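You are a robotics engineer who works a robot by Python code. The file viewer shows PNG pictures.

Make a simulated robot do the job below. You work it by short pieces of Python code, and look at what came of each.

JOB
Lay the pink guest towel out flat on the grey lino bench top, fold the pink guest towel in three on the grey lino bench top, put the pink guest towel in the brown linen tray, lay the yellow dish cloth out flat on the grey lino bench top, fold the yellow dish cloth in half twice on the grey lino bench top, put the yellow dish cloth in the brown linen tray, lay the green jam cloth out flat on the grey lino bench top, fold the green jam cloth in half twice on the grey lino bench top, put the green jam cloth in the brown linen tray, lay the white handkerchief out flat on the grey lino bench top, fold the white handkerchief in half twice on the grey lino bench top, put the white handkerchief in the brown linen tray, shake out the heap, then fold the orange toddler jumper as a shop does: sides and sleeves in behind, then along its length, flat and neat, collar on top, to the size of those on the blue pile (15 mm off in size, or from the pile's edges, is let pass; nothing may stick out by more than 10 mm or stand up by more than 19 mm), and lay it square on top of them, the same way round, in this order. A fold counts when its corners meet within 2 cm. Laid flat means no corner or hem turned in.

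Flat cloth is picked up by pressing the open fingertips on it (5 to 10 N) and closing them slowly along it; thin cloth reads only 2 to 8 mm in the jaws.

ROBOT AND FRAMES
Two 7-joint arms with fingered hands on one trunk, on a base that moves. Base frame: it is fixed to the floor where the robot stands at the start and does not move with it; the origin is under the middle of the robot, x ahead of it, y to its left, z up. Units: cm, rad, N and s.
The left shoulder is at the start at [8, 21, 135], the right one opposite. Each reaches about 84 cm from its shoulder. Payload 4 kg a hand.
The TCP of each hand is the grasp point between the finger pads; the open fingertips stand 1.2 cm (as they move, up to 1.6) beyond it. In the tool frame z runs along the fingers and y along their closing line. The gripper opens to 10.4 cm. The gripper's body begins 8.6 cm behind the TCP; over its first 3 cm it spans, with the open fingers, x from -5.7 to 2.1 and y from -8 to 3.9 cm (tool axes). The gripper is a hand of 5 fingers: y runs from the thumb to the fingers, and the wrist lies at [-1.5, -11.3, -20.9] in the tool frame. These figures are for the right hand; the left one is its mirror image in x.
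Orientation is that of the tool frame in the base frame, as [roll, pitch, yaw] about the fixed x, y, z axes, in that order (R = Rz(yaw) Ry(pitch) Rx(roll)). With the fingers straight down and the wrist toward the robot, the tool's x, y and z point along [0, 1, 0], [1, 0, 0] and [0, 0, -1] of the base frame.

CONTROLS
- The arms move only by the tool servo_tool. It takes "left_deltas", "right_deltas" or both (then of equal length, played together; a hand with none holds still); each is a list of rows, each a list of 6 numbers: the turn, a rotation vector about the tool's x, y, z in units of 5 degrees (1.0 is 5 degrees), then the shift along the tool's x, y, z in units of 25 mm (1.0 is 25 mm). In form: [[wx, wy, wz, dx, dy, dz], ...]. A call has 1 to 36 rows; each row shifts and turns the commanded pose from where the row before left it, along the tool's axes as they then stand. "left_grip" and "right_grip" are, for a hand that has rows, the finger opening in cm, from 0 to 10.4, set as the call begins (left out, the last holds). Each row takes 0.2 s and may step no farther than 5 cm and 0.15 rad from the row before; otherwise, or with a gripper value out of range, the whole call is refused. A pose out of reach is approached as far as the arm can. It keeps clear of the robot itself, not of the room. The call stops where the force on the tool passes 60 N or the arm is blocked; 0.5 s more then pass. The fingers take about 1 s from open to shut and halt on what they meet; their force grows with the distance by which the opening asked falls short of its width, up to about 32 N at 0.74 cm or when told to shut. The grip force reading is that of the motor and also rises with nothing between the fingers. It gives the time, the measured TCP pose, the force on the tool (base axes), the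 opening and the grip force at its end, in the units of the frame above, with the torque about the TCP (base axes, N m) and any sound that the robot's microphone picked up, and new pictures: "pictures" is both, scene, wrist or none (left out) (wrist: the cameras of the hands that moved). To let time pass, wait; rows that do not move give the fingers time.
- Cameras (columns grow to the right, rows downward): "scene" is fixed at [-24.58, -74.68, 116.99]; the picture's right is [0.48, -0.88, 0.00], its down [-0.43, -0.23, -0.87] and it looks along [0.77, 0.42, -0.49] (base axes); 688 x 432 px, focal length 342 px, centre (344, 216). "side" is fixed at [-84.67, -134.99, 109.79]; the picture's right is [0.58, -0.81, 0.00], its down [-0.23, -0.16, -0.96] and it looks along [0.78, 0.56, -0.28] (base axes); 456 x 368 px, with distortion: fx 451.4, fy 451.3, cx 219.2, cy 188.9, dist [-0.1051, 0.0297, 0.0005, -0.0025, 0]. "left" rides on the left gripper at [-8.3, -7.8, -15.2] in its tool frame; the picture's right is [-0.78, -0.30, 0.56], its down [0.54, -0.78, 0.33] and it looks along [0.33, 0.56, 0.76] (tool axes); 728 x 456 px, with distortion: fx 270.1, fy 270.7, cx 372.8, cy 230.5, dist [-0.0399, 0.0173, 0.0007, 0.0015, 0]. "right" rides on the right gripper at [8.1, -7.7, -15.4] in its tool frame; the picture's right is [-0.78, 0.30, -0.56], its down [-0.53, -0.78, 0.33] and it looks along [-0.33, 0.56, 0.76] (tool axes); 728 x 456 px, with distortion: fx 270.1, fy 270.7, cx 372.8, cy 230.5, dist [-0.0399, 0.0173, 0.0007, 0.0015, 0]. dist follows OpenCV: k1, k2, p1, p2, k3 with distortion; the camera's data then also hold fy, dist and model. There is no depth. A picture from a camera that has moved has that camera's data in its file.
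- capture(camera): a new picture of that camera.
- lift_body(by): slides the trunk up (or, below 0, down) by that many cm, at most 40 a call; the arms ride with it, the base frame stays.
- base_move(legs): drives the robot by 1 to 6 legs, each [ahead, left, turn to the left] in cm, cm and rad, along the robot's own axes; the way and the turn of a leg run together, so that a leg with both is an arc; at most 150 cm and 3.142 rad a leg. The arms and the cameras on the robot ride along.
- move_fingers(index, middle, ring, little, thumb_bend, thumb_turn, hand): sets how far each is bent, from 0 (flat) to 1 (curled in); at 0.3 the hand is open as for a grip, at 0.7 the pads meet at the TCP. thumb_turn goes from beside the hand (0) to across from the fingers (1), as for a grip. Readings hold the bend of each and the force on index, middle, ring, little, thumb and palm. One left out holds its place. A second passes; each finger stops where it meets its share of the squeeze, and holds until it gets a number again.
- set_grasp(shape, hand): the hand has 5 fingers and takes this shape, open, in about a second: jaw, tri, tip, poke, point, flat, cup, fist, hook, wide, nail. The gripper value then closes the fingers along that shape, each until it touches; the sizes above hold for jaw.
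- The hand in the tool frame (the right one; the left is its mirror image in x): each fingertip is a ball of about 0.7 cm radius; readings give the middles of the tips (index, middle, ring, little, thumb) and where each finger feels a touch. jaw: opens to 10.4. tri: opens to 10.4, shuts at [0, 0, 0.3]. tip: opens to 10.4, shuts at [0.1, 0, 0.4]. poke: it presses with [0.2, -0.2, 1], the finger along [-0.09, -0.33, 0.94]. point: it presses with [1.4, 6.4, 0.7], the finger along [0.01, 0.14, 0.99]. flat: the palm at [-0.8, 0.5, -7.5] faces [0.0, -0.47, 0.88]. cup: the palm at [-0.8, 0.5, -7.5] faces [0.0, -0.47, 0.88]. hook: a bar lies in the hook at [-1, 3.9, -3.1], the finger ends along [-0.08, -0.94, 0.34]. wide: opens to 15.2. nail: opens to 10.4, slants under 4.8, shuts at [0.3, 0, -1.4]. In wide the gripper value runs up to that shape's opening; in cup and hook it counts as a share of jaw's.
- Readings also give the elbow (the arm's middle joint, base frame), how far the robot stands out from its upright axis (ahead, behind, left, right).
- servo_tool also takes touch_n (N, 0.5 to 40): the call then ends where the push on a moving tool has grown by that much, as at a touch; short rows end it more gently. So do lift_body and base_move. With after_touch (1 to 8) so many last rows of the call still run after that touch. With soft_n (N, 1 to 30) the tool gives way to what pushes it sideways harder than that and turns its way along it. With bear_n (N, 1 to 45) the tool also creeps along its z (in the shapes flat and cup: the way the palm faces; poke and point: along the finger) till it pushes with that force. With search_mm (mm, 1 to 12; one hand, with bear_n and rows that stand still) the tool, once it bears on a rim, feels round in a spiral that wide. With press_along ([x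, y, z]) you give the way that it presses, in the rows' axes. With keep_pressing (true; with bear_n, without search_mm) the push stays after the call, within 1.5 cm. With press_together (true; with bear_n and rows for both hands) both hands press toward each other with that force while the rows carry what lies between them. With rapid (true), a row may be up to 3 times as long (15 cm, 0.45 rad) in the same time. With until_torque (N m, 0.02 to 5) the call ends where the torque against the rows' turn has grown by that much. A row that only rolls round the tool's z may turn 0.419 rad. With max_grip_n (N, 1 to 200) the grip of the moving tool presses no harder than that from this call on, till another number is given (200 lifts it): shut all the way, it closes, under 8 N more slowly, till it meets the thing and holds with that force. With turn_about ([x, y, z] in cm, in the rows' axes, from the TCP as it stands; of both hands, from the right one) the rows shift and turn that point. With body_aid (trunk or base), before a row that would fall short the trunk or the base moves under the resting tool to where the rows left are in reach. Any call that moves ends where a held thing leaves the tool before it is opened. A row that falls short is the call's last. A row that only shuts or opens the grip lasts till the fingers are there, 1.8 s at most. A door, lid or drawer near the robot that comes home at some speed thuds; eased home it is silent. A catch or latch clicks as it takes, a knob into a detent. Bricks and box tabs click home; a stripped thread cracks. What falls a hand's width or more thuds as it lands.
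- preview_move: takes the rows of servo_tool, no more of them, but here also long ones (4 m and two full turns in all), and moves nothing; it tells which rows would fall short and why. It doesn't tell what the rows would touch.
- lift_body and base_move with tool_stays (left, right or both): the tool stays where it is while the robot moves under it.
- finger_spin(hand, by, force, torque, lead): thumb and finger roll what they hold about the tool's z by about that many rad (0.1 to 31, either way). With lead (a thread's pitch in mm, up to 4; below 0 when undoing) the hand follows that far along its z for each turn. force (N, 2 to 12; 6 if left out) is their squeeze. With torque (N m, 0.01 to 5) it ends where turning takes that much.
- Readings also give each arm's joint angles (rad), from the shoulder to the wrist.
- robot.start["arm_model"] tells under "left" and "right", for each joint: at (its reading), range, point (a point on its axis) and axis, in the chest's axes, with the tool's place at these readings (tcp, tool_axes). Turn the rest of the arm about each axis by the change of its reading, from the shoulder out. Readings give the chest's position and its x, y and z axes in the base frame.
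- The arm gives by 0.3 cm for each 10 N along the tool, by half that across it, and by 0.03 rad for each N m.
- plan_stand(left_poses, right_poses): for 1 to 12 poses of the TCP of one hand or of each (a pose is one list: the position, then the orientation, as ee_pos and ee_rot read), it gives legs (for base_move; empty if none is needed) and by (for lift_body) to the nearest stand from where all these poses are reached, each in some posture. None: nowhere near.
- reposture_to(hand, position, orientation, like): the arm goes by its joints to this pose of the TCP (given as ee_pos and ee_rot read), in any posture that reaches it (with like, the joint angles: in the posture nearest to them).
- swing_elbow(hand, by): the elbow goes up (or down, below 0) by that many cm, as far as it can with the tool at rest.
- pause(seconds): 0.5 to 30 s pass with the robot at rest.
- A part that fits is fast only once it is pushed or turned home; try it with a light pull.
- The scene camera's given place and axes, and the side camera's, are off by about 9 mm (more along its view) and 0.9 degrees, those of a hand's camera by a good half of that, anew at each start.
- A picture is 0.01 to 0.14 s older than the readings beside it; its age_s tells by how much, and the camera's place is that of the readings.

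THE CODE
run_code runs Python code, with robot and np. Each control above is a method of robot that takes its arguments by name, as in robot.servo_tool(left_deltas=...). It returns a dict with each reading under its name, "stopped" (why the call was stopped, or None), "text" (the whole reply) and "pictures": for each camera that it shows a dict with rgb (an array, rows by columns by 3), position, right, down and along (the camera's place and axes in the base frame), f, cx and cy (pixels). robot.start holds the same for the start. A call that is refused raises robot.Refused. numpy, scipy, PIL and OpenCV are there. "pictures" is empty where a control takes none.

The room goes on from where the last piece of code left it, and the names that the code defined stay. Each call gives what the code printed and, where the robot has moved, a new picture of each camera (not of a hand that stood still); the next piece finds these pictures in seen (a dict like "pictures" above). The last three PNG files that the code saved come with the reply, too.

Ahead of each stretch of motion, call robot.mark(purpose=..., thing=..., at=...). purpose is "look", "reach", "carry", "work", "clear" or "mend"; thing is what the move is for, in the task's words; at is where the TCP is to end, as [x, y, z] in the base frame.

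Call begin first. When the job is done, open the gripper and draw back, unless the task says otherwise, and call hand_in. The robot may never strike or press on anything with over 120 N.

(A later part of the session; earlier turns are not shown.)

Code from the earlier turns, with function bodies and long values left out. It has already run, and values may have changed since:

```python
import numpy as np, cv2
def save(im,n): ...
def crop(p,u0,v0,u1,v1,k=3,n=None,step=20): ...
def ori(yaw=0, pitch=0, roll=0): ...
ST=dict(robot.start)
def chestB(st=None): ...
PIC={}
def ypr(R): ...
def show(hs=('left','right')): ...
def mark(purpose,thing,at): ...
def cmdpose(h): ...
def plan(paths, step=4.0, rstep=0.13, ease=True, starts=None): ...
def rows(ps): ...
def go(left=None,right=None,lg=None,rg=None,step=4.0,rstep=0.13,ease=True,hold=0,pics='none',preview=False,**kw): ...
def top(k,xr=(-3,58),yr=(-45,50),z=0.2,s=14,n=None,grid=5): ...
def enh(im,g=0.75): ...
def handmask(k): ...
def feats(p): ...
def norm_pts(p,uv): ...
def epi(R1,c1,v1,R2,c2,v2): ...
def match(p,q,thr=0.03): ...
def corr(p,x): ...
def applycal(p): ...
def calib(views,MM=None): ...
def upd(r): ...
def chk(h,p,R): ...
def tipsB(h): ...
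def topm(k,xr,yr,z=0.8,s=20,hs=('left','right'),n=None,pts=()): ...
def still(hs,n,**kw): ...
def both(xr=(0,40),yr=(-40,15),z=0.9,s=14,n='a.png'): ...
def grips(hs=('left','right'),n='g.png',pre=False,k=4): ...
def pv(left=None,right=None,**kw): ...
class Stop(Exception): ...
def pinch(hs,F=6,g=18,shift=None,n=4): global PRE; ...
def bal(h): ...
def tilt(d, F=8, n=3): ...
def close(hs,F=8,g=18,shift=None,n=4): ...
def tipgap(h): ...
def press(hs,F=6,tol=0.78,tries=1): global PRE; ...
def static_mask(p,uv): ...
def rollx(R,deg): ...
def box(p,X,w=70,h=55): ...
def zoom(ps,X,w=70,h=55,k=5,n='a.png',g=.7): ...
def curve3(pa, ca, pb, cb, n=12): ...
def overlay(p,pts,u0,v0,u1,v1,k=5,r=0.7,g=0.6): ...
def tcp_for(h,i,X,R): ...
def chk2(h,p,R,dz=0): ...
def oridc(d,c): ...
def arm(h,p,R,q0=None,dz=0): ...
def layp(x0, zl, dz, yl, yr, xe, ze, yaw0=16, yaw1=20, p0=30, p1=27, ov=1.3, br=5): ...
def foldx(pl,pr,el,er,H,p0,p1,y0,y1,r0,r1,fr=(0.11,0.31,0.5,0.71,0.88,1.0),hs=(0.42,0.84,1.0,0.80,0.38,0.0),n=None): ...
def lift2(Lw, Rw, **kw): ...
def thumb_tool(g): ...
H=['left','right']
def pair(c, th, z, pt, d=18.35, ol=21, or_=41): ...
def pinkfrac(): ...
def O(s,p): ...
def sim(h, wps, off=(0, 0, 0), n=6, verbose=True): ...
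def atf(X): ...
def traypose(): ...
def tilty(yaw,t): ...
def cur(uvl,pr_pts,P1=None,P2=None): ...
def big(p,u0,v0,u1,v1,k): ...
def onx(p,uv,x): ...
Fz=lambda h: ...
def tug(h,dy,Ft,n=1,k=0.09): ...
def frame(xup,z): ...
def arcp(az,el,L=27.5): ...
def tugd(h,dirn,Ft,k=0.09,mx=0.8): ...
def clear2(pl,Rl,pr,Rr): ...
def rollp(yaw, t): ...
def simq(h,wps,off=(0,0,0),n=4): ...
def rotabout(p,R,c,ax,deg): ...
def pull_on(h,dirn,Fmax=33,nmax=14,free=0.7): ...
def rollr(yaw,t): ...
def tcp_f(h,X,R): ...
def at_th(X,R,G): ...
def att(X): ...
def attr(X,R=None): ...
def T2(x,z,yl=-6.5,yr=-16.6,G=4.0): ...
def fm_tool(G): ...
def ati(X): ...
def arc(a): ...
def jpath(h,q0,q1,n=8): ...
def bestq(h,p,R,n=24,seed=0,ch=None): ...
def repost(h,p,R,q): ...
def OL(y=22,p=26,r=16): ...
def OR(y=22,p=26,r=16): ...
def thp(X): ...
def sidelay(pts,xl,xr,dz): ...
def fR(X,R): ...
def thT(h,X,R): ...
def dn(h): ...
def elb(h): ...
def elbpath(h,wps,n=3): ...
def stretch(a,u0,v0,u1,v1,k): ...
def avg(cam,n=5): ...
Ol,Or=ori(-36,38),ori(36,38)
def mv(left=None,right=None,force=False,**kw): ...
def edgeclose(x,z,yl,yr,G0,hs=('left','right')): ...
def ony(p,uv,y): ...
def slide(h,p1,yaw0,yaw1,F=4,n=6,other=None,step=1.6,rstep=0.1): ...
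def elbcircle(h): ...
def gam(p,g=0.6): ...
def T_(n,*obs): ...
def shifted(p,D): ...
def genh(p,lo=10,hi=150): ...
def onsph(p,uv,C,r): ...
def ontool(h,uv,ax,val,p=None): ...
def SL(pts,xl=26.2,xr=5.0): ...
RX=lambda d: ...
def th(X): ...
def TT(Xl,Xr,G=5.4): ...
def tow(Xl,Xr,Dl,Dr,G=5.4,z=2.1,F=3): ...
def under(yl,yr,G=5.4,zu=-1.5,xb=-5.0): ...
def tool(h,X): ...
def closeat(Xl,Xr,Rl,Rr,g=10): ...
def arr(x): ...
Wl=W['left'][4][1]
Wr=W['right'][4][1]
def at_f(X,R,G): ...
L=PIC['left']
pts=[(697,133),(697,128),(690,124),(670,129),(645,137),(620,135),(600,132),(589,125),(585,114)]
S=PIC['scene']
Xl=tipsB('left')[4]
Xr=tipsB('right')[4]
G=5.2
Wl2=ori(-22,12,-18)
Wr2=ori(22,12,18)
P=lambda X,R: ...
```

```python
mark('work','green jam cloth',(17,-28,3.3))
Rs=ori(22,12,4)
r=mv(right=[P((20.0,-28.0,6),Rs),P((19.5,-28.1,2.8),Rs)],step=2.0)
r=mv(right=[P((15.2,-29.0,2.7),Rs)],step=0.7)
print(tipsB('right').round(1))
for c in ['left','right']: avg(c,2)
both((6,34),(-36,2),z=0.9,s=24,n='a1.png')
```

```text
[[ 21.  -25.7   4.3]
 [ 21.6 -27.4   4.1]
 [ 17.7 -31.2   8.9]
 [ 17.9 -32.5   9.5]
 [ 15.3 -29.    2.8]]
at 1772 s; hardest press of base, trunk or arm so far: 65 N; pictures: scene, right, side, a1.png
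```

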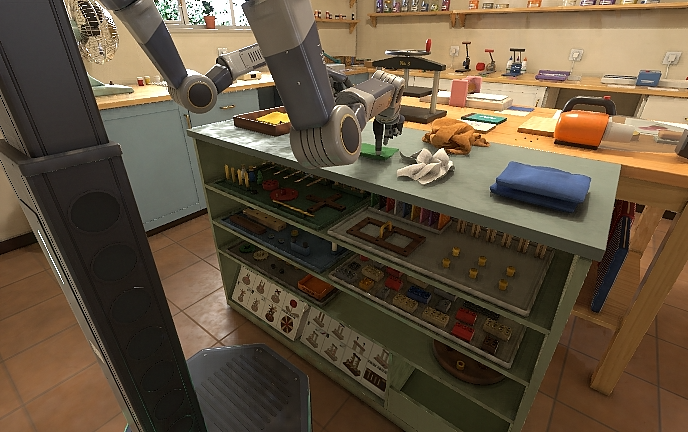

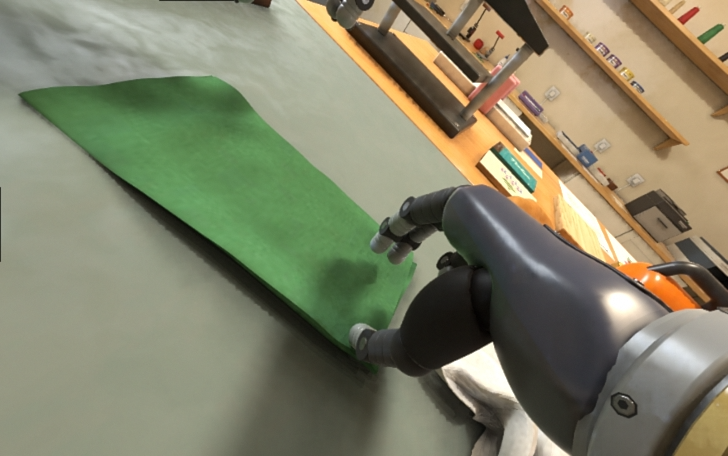

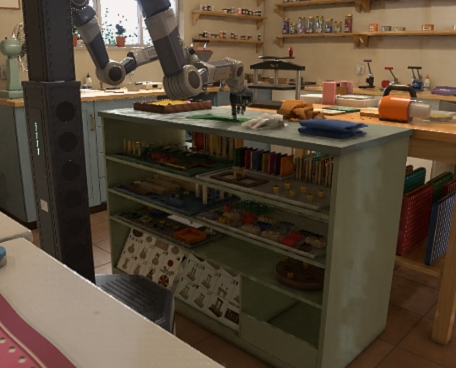

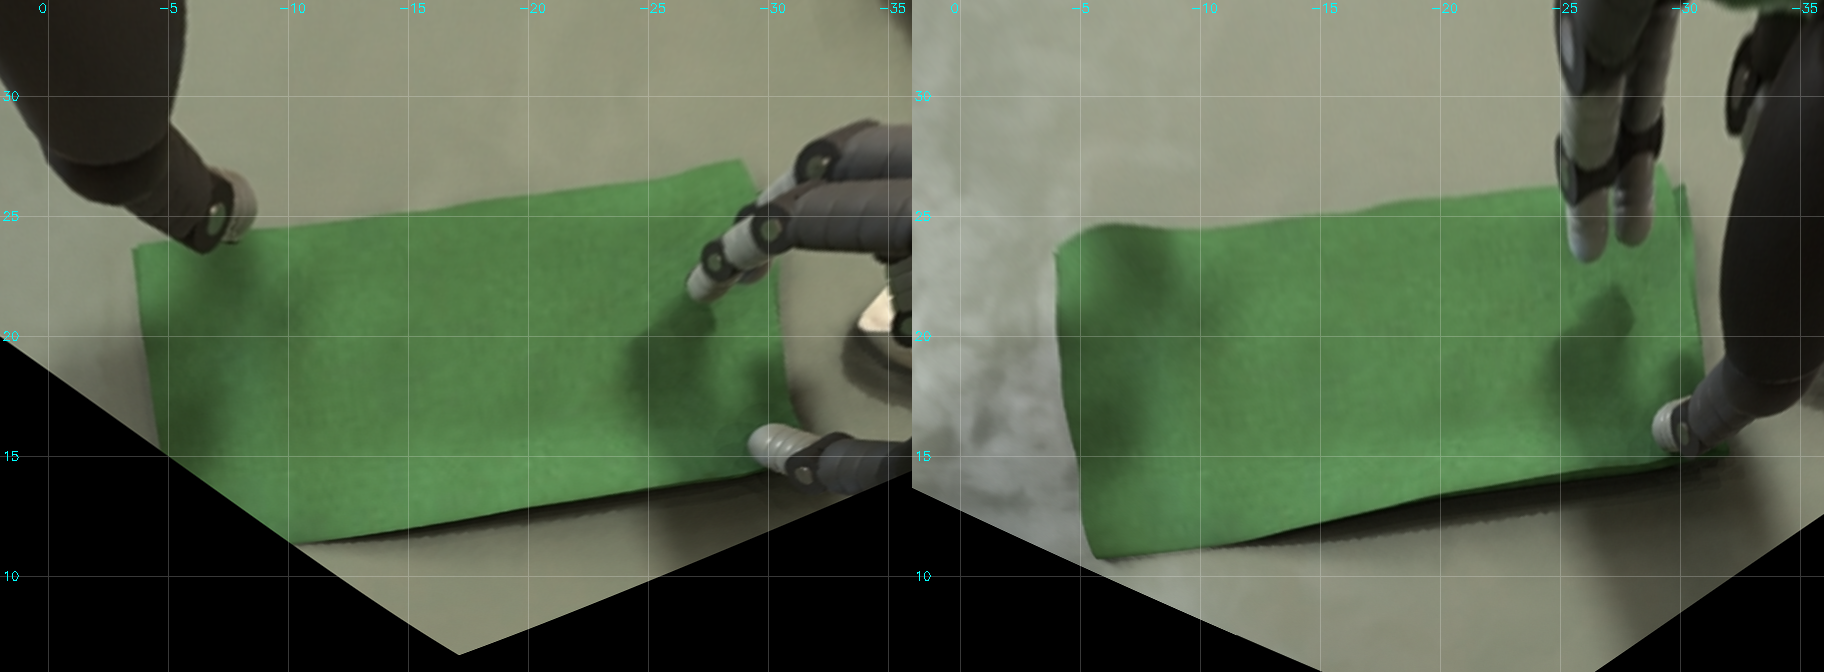

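```python
r=mv(right=[P((14.2,-29.45,2.3),Rs)],step=0.5)
r=still(['right'],4,bear_n=4,press_along=dn('right'))
print(tipsB('right')[4].round(2))
for c in ['left','right']: avg(c,2)
both((6,34),(-36,2),z=0.9,s=24,n='a1.png')
```

```text
[ 14.16 -29.36   1.94]
at 1774 s; hardest press of base, trunk or arm so far: 65 N; pictures: scene, right, side, a1.png
```

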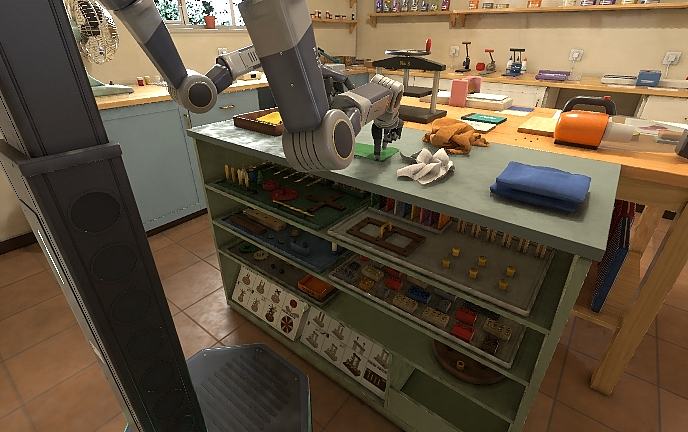

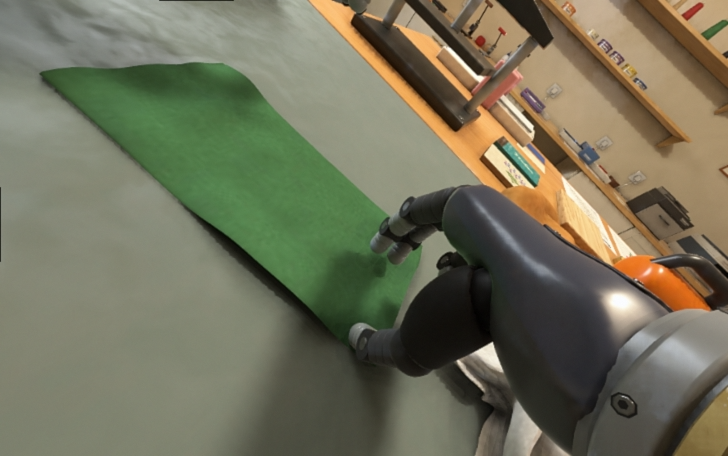

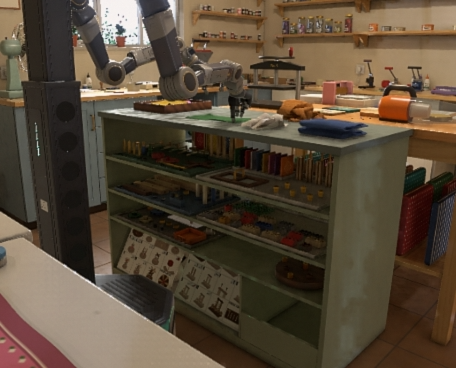

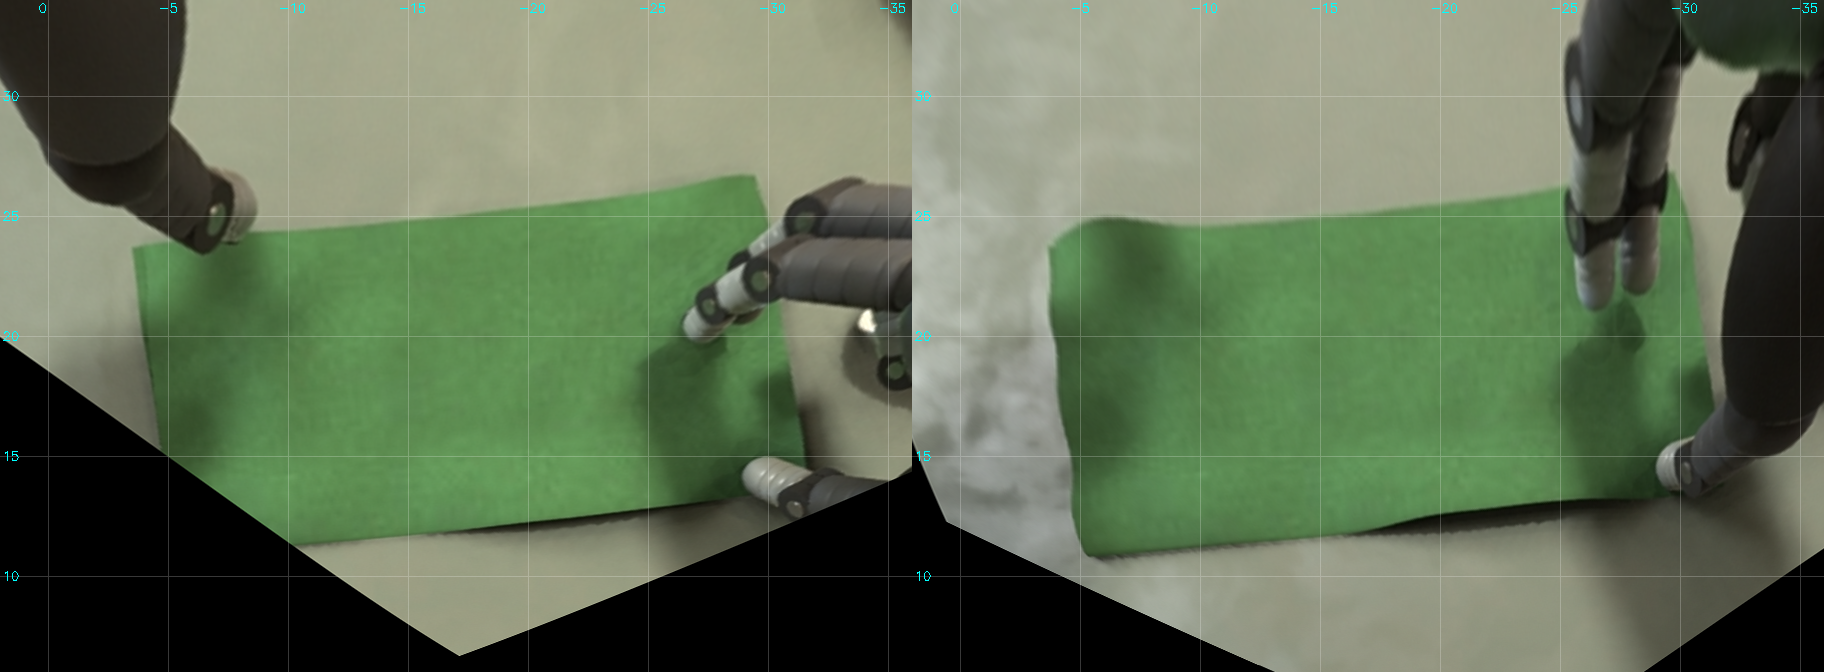

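```python
mark('clear','green jam cloth',(17,-30,10))
pr=cmdpose('right')[0]
r=mv(right=[(pr+[0,0,3],Rs),(pr+[-1,-4,9],ori(30,20,4))],step=2.5)
upd(robot.pause(seconds=1))
for c in ['left','right']: avg(c,2)
both((6,34),(-36,2),z=0.9,s=24,n='a1.png')
print(chestB())
c0=np.array([18.65,-17.45]); c1=np.array([10.5,-16.2])
def slidew(c0,c1,y0,y1,z=2.6,n=8):
    return [(np.array([*(c0+(c1-c0)*(k/n)**1.5),z]),ori(y0+(y1-y0)*k/n,0)) for k in range(0,n+1)]
w=[(np.array([*c0,8.]),ori(-84,0))]+slidew(c0,c1,-84,0)
print(pv(w,None)); print(elbpath('left',w).round(0)[::4])
```

```text
(array([-40.40973734, -16.4072662 ,  46.42      ]), array([[ 1.00000706,  0.00321442,  0.00132944],
       [-0.00321442,  1.00000706, -0.0001122 ],
       [-0.0013    ,  0.0002    ,  1.        ]]))
True
[[ 25.  22. -25.]
 [ 31.  19. -20.]
 [ 28.  19. -22.]
 [ 25.  20. -25.]
 [ 22.  20. -27.]
 [ 19.  19. -28.]
 [ 17.  19. -29.]
 [ 16.  19. -29.]]
at 1776 s; hardest press of base, trunk or arm so far: 65 N; pictures: scene, right, side, a1.png
```

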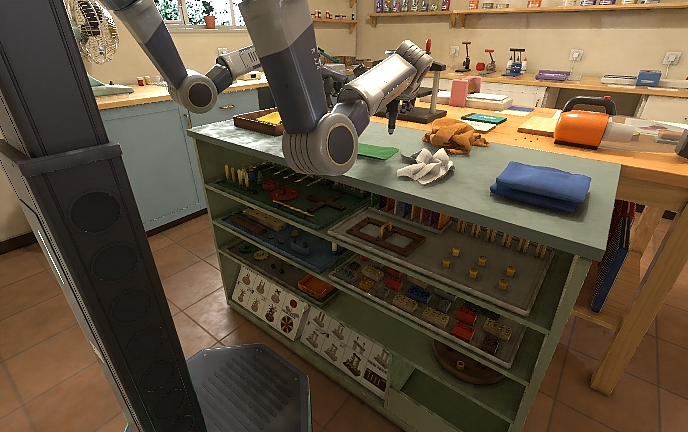

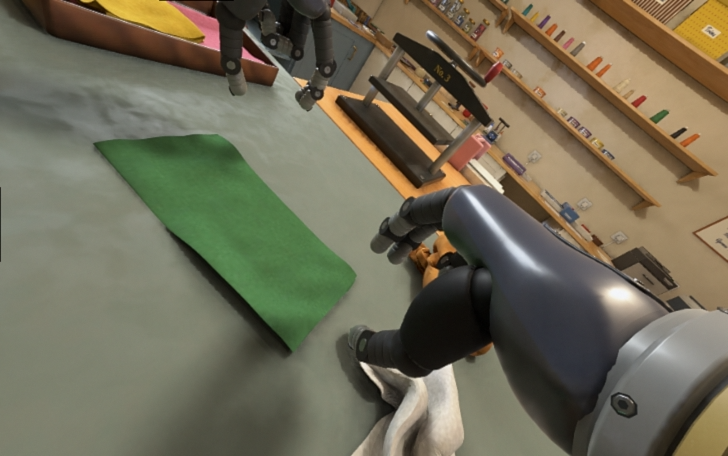

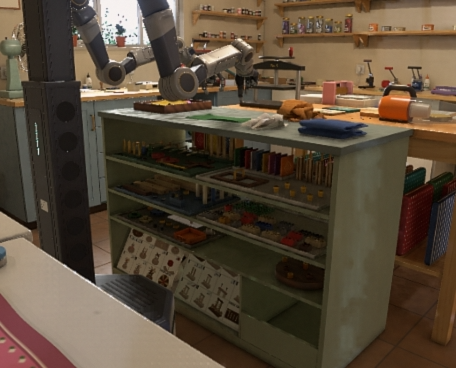

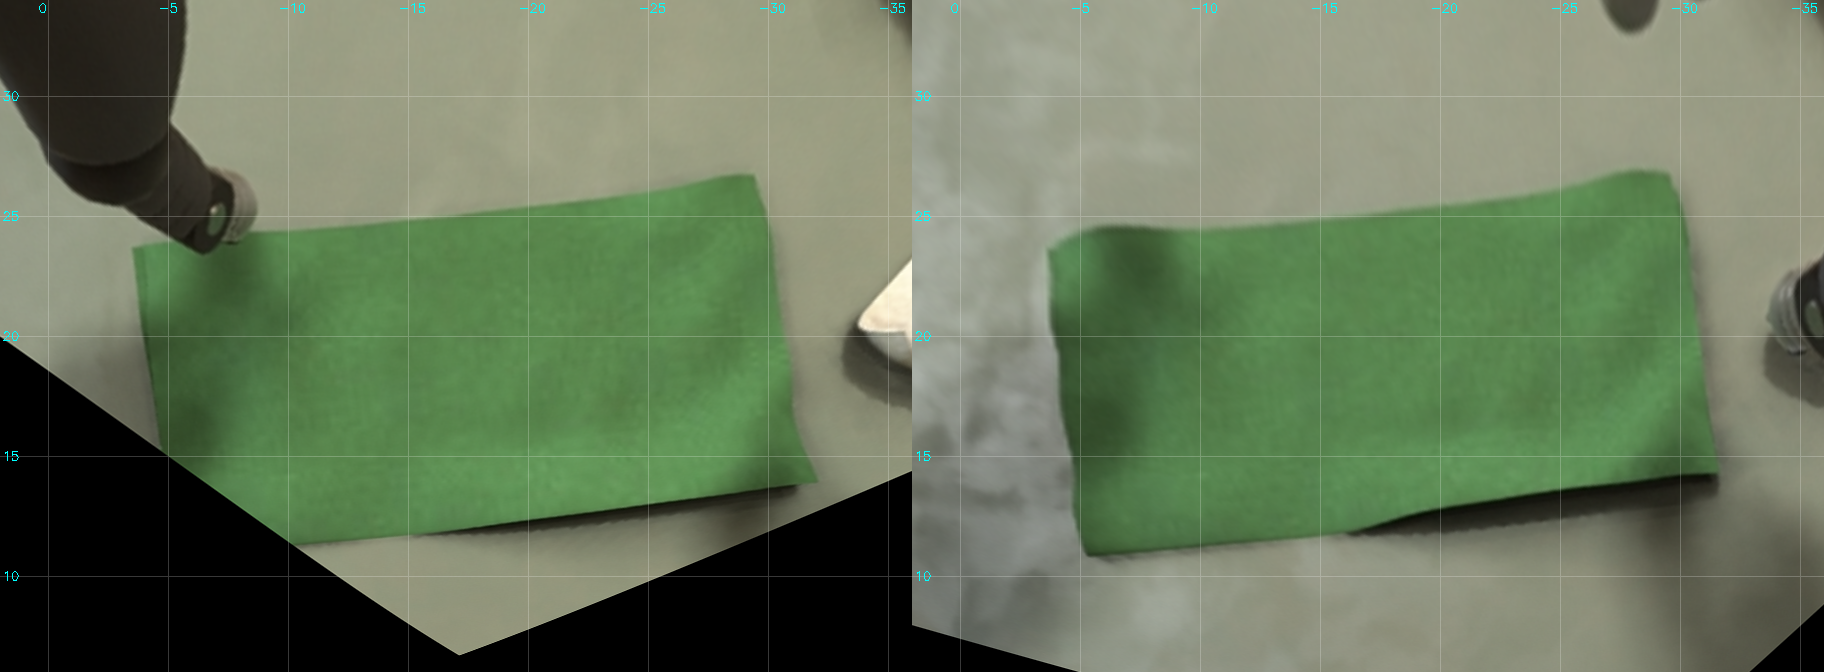

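```python
mark('reach','green jam cloth',(*c0,2.6))
r=mv(left=[(np.array([*c0,8.]),ori(-84,0)),(np.array([*c0,2.7]),ori(-84,0))],right=[((12,-38,13),ori(36,30)),((9,-39,13),Or)],lg=10.4,rg=5.4,step=3,rstep=0.14)
still(['left'],4,bear_n=4); print(bal('left'), tipsB('left').round(1))
mark('work','green jam cloth',(*c1,2.6))
z=cmdpose('left')[0][2]
r=mv(left=slidew(c0,c1,-84,0,z)[1:],step=1.4,rstep=0.09,bear_n=4)
show(H)
for c in ['left','right']: avg(c,2)
both((-6,28),(-32,0),z=0.9,s=24,n='a1.png')
```

```text
(1.0, 2.56, -1.96) [[ 18.4 -23.3   1.9]
 [ 20.3 -23.2   1.8]
 [ 21.1 -16.5   7.9]
 [ 22.1 -16.3   8.4]
 [ 18.  -11.6   2. ]]
left p [ 10.75 -16.22   2.06] ypr [-0.6  1.  -0.1] F [ 1.4 -0.4  4. ] gap 9.74 gf 0.1 ff [0.0, 0.0, 0.0, 0.0, 0.0, 0.0] elb [-25.   3.  17.]
right p [  8.81 -39.12  12.78] ypr [36.  38.1  0.1] F [-0.2 -0.   0.8] gap 5.34 gf 0.1 ff [0.0, 0.0, 0.0, 0.0, 0.0, 0.0] elb [-33. -38.  16.]
at 1789 s; hardest press of base, trunk or arm so far: 65 N; pictures: scene, right, left, side, a1.png
```

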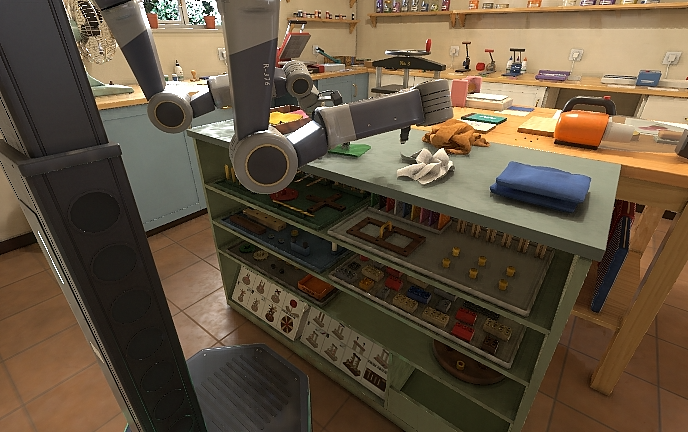

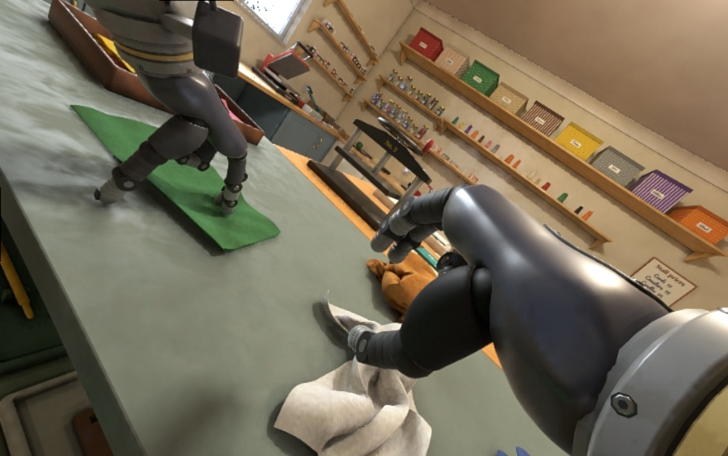

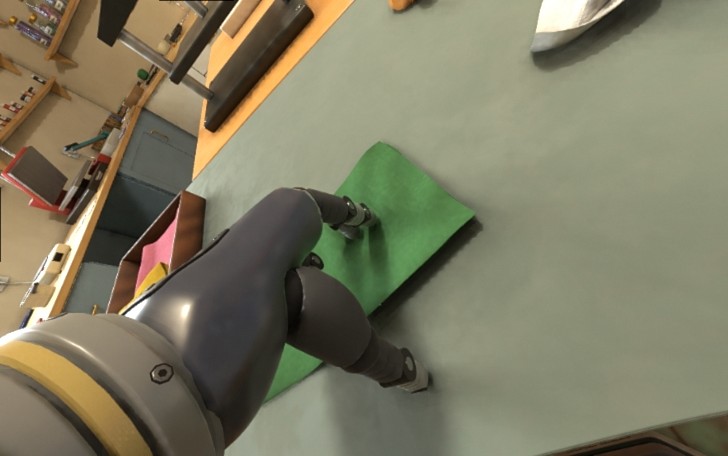

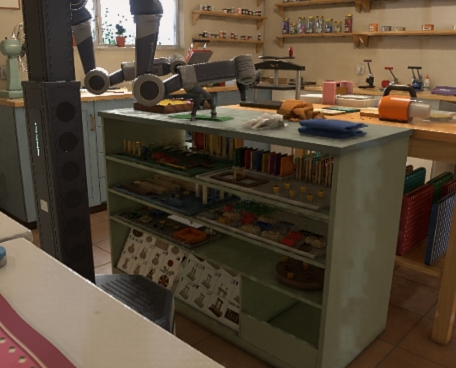

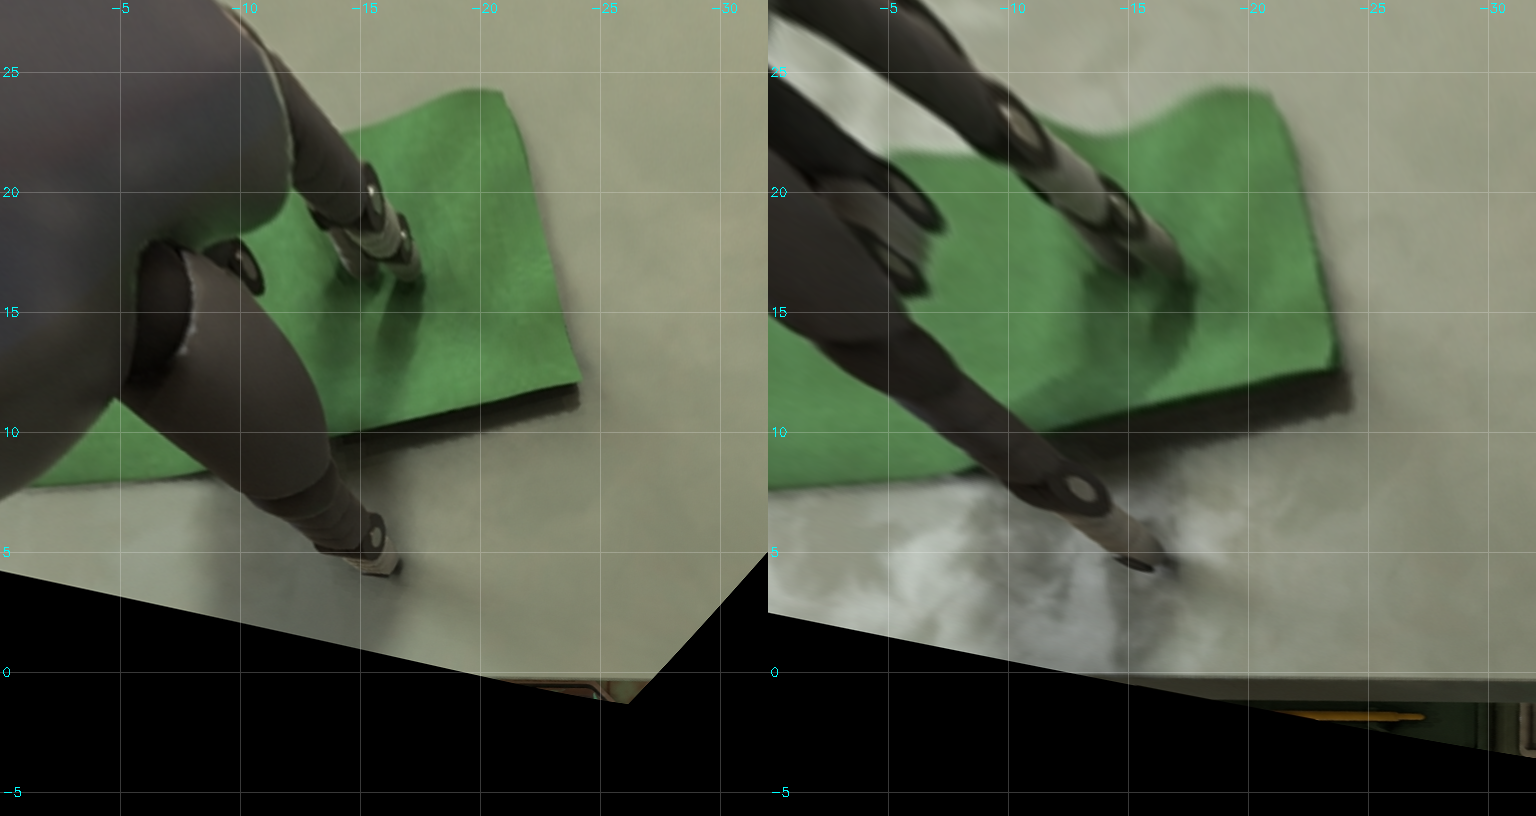

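```python
mark('mend','green jam cloth',(15.5,-9.3,8))
p=cmdpose('left')[0]
r=mv(left=[(p+[0,0,3],ori(0,0)),((15.0,-9.5,9),ori(-40,2))],step=3,rstep=0.14)
for c in ['left','right']: avg(c,2)
both((0,30),(-28,10),z=0.9,s=22,n='a1.png')
```

```text
at 1795 s; hardest press of base, trunk or arm so far: 65 N; pictures: scene, left, side, a1.png
```

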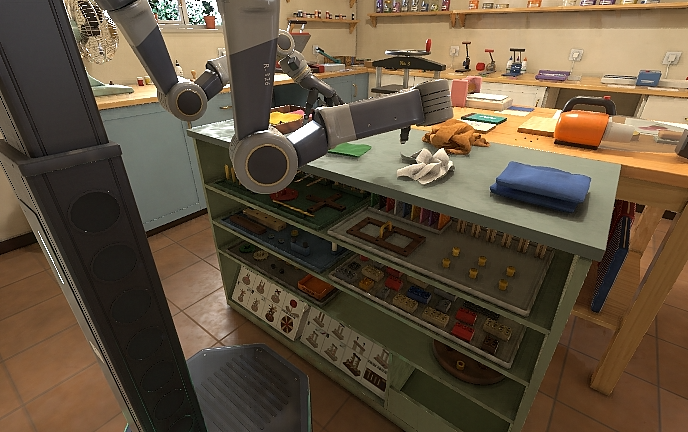

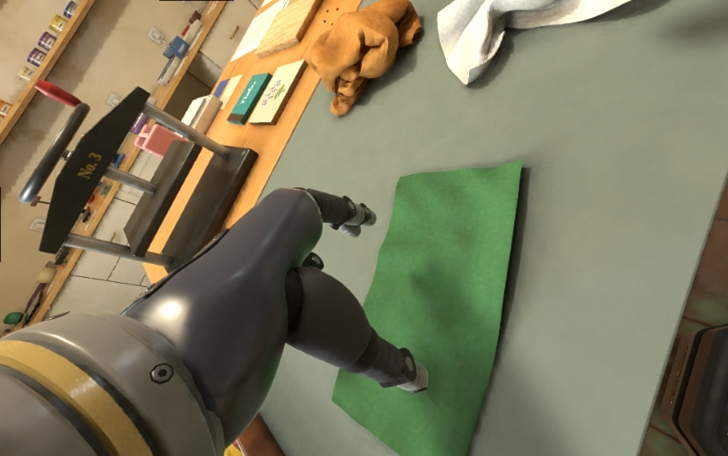

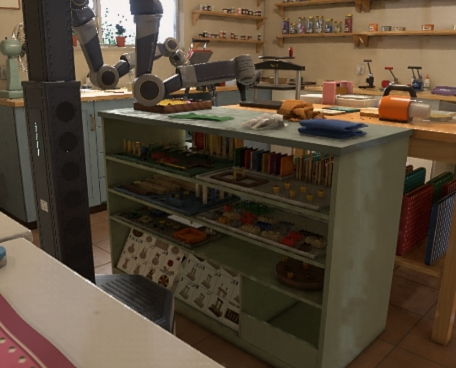

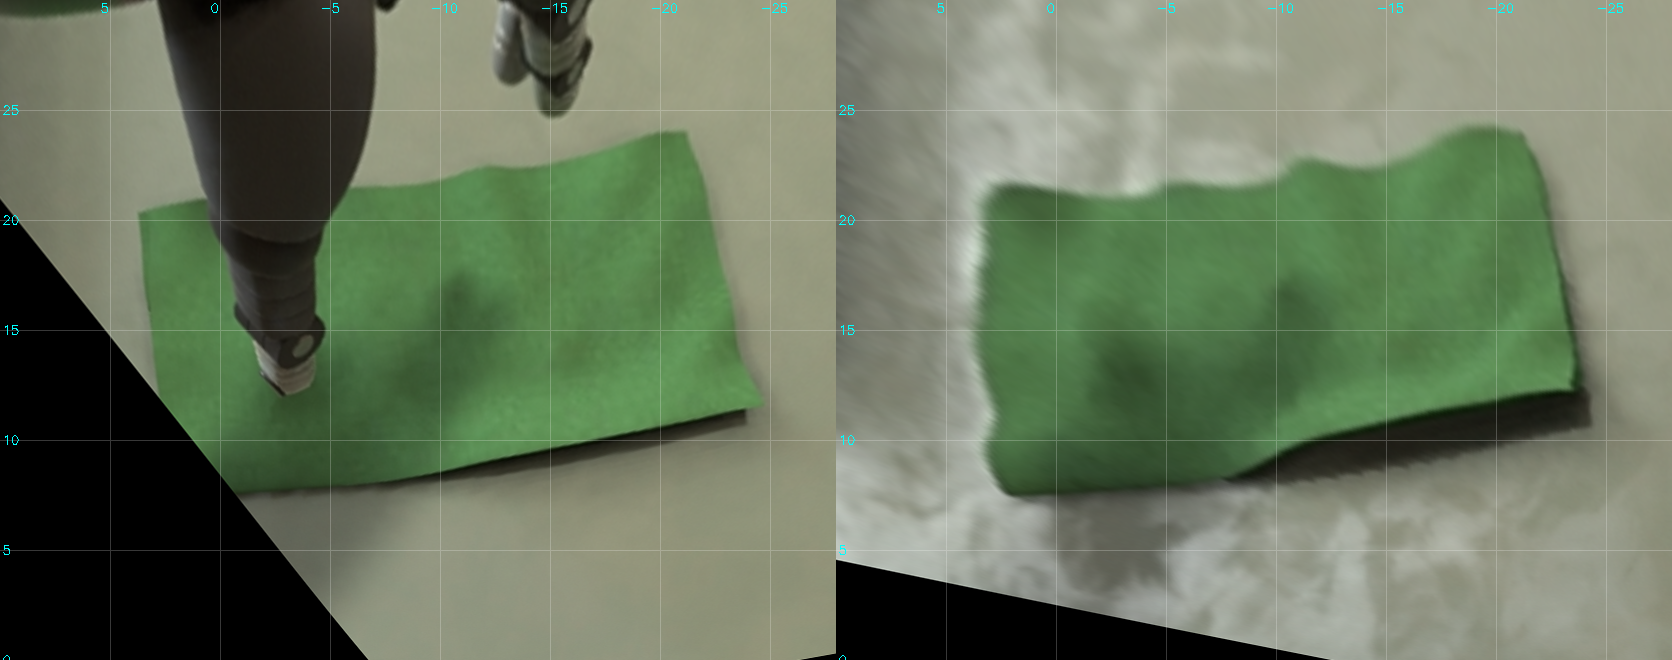

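```python
c0=np.array([15.6,-9.9]); 
mark('reach','green jam cloth',(*c0,2.6))
r=mv(left=[(np.array([*c0,6.]),ori(-82,2.2)),(np.array([*c0,2.55]),ori(-82,2.2))],step=2.5,rstep=0.14)
press(['left'],F=6,tol=0.5,tries=2); print(tipsB('left').round(2), ST['left_finger_forces'] if 'left_finger_forces' in ST else '')
print(ypr(cmdpose('left')[1]))
```

```text
bal {'left': (5.5, -0.82, -0.45)}
bal {'left': (7.2, -0.82, -0.52)}
bal {'left': (5.5, 0.75, 1.32)}
left pressed [15.7 -9.9  2.1] [-81.8, 1.1, 0.3]
[[ 15.62 -15.75   1.92]
 [ 17.54 -15.58   1.83]
 [ 18.06  -8.73   7.73]
 [ 19.03  -8.51   8.28]
 [ 14.89  -4.32   1.98]] 
[-81.77765306   1.06526726   0.28652842]
at 1804 s; hardest press of base, trunk or arm so far: 65 N; pictures: scene, left, side
```

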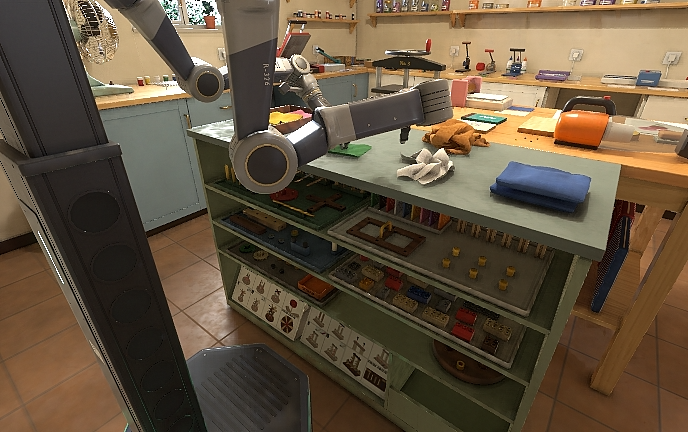

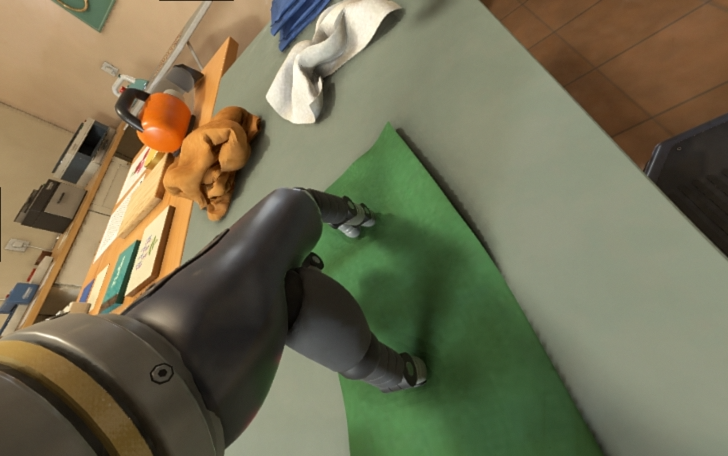

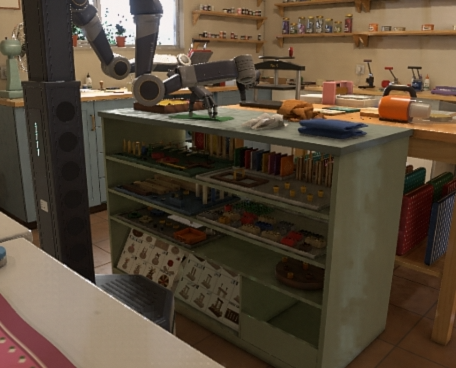

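```python
def slidew(c0,c1,y0,y1,z=2.6,n=8,pt=1.5):
    return [(np.array([*(c0+(c1-c0)*(k/n)**1.3),z]),ori(y0+(y1-y0)*k/n,pt)) for k in range(0,n+1)]
c1=np.array([10.5,-16.2]); mark('work','green jam cloth',(*c1,2.6))
z=cmdpose('left')[0][2]; SW=slidew(c0,c1,-82,0,z)
r=mv(left=SW[1:5],step=1.4,rstep=0.09,bear_n=7)
show(['left']); print(bal('left'))
for c in ['left','right']: avg(c,2)
both((-6,30),(-30,6),z=0.9,s=22,n='a1.png')
```

```text
left p [ 13.56 -12.51   2.1 ] ypr [-41.6   1.2   0.2] F [0.7 0.3 6.3] gap 9.26 gf 0.2 ff [0.0, 0.1, 0.0, 0.0, 0.0, 0.0] elb [-23.   5.  18.]
(6.3, -0.1, 0.49)
at 1811 s; hardest press of base, trunk or arm so far: 65 N; pictures: scene, left, side, a1.png
```

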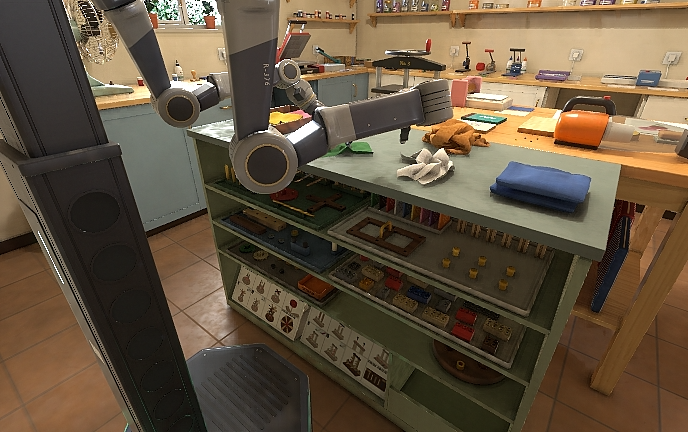

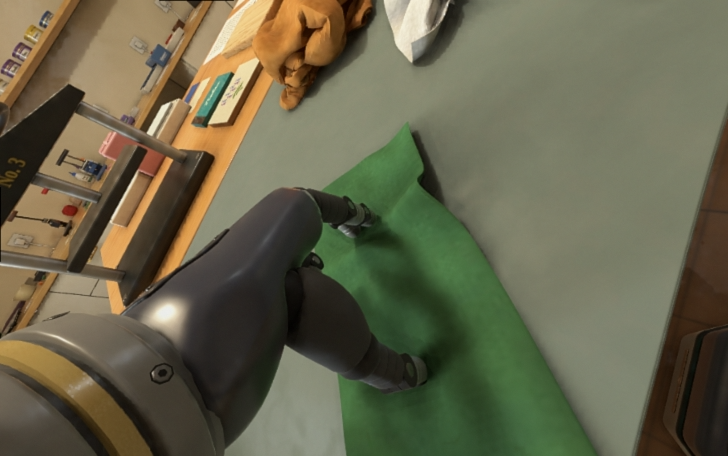

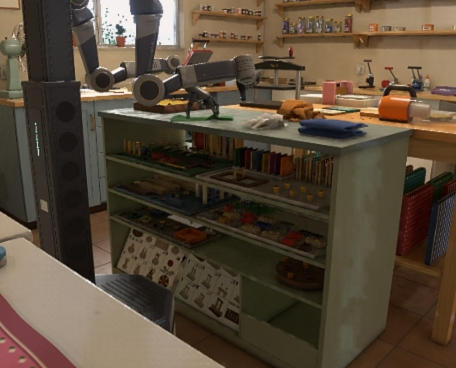

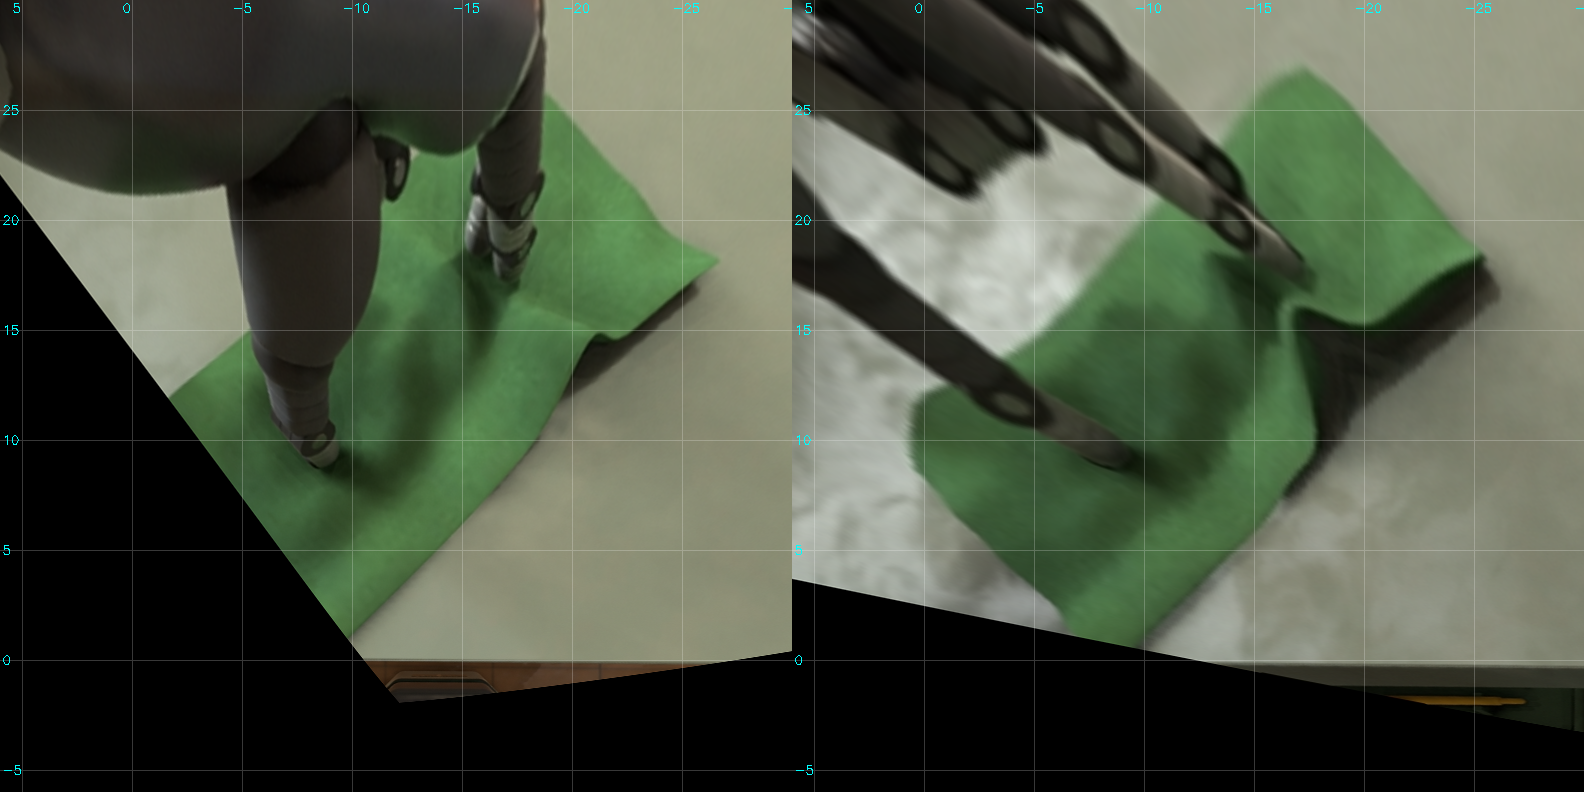

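```python
r=mv(left=SW[5:],step=1.4,rstep=0.09,bear_n=5)
show(['left']); print(bal('left'))
for c in ['left','right']: avg(c,2)
both((-6,30),(-32,2),z=0.9,s=22,n='a1.png')
```

```text
left p [ 10.58 -16.2    2.09] ypr [ 0.1  1.4 -0.1] F [-0.   1.6  4.3] gap 9.21 gf 0.1 ff [0.0, 0.0, 0.0, 0.0, 0.0, 0.0] elb [-26.   2.  17.]
(4.3, -0.56, 0.52)
at 1818 s; hardest press of base, trunk or arm so far: 65 N; pictures: scene, left, side, a1.png
```

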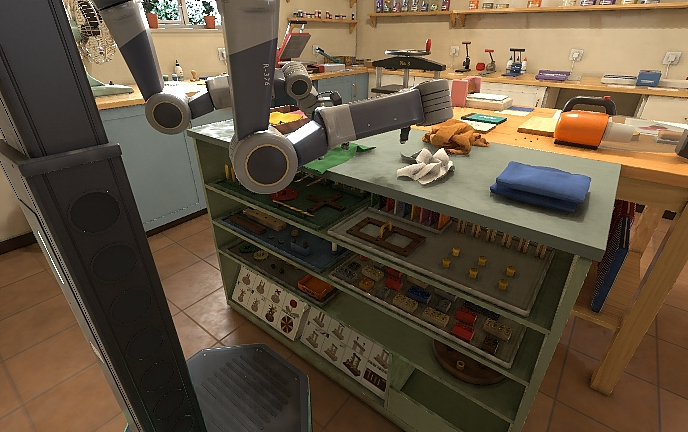

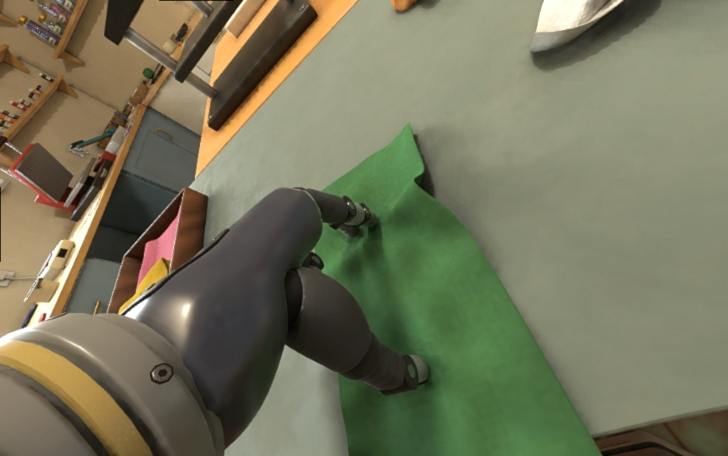

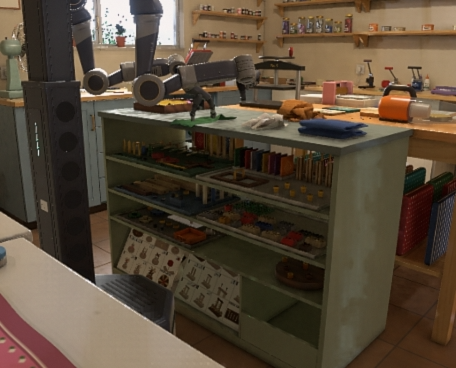

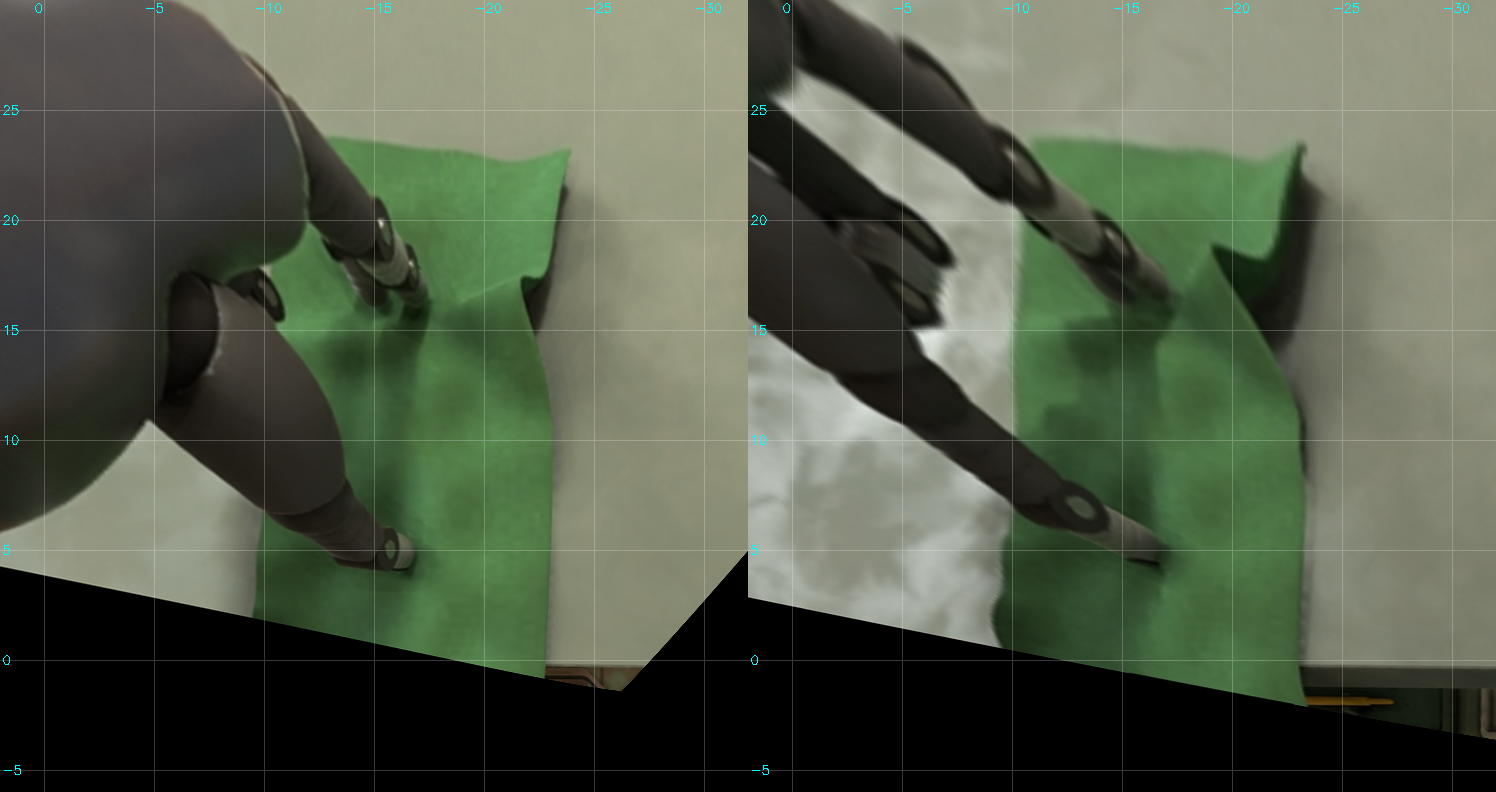

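```python
mark('clear','green jam cloth',(4,-9,9))
p=cmdpose('left')[0]
r=mv(left=[(p+[0,0,3],ori(0,1.5)),((11,-10,9),ori(-25,22)),((10,-8,9),Ol)],right=[((9,-36,12),Or),((9.5,-30,10),Or),((10,-25,9),Or)],lg=10.4,step=3,rstep=0.14)
mark('reach','green jam cloth',(2,-16,9))
r=upd(robot.base_move(legs=[[-8,0,0]]))
show(H)
for c in ['left','right']: avg(c,2)
both((-8,30),(-32,2),z=0.9,s=22,n='a1.png')
```

```text
left p [ 1.9  -8.08  8.91] ypr [-35.5  37.8  -0.2] F [0.4 1.  0.7] gap 10.21 gf 0.1 ff [0.1, 0.0, 0.0, 0.0, 0.0, 0.1] elb [-45.   5.  16.]
right p [  2.37 -25.13   9.09] ypr [36.1 38.   0. ] F [0.1 0.4 0. ] gap 5.34 gf 0.0 ff [0.0, 0.0, 0.0, 0.1, 0.1, 0.0] elb [-44. -36.  17.]
at 1825 s; hardest press of base, trunk or arm so far: 65 N; pictures: scene, right, left, side, a1.png
```

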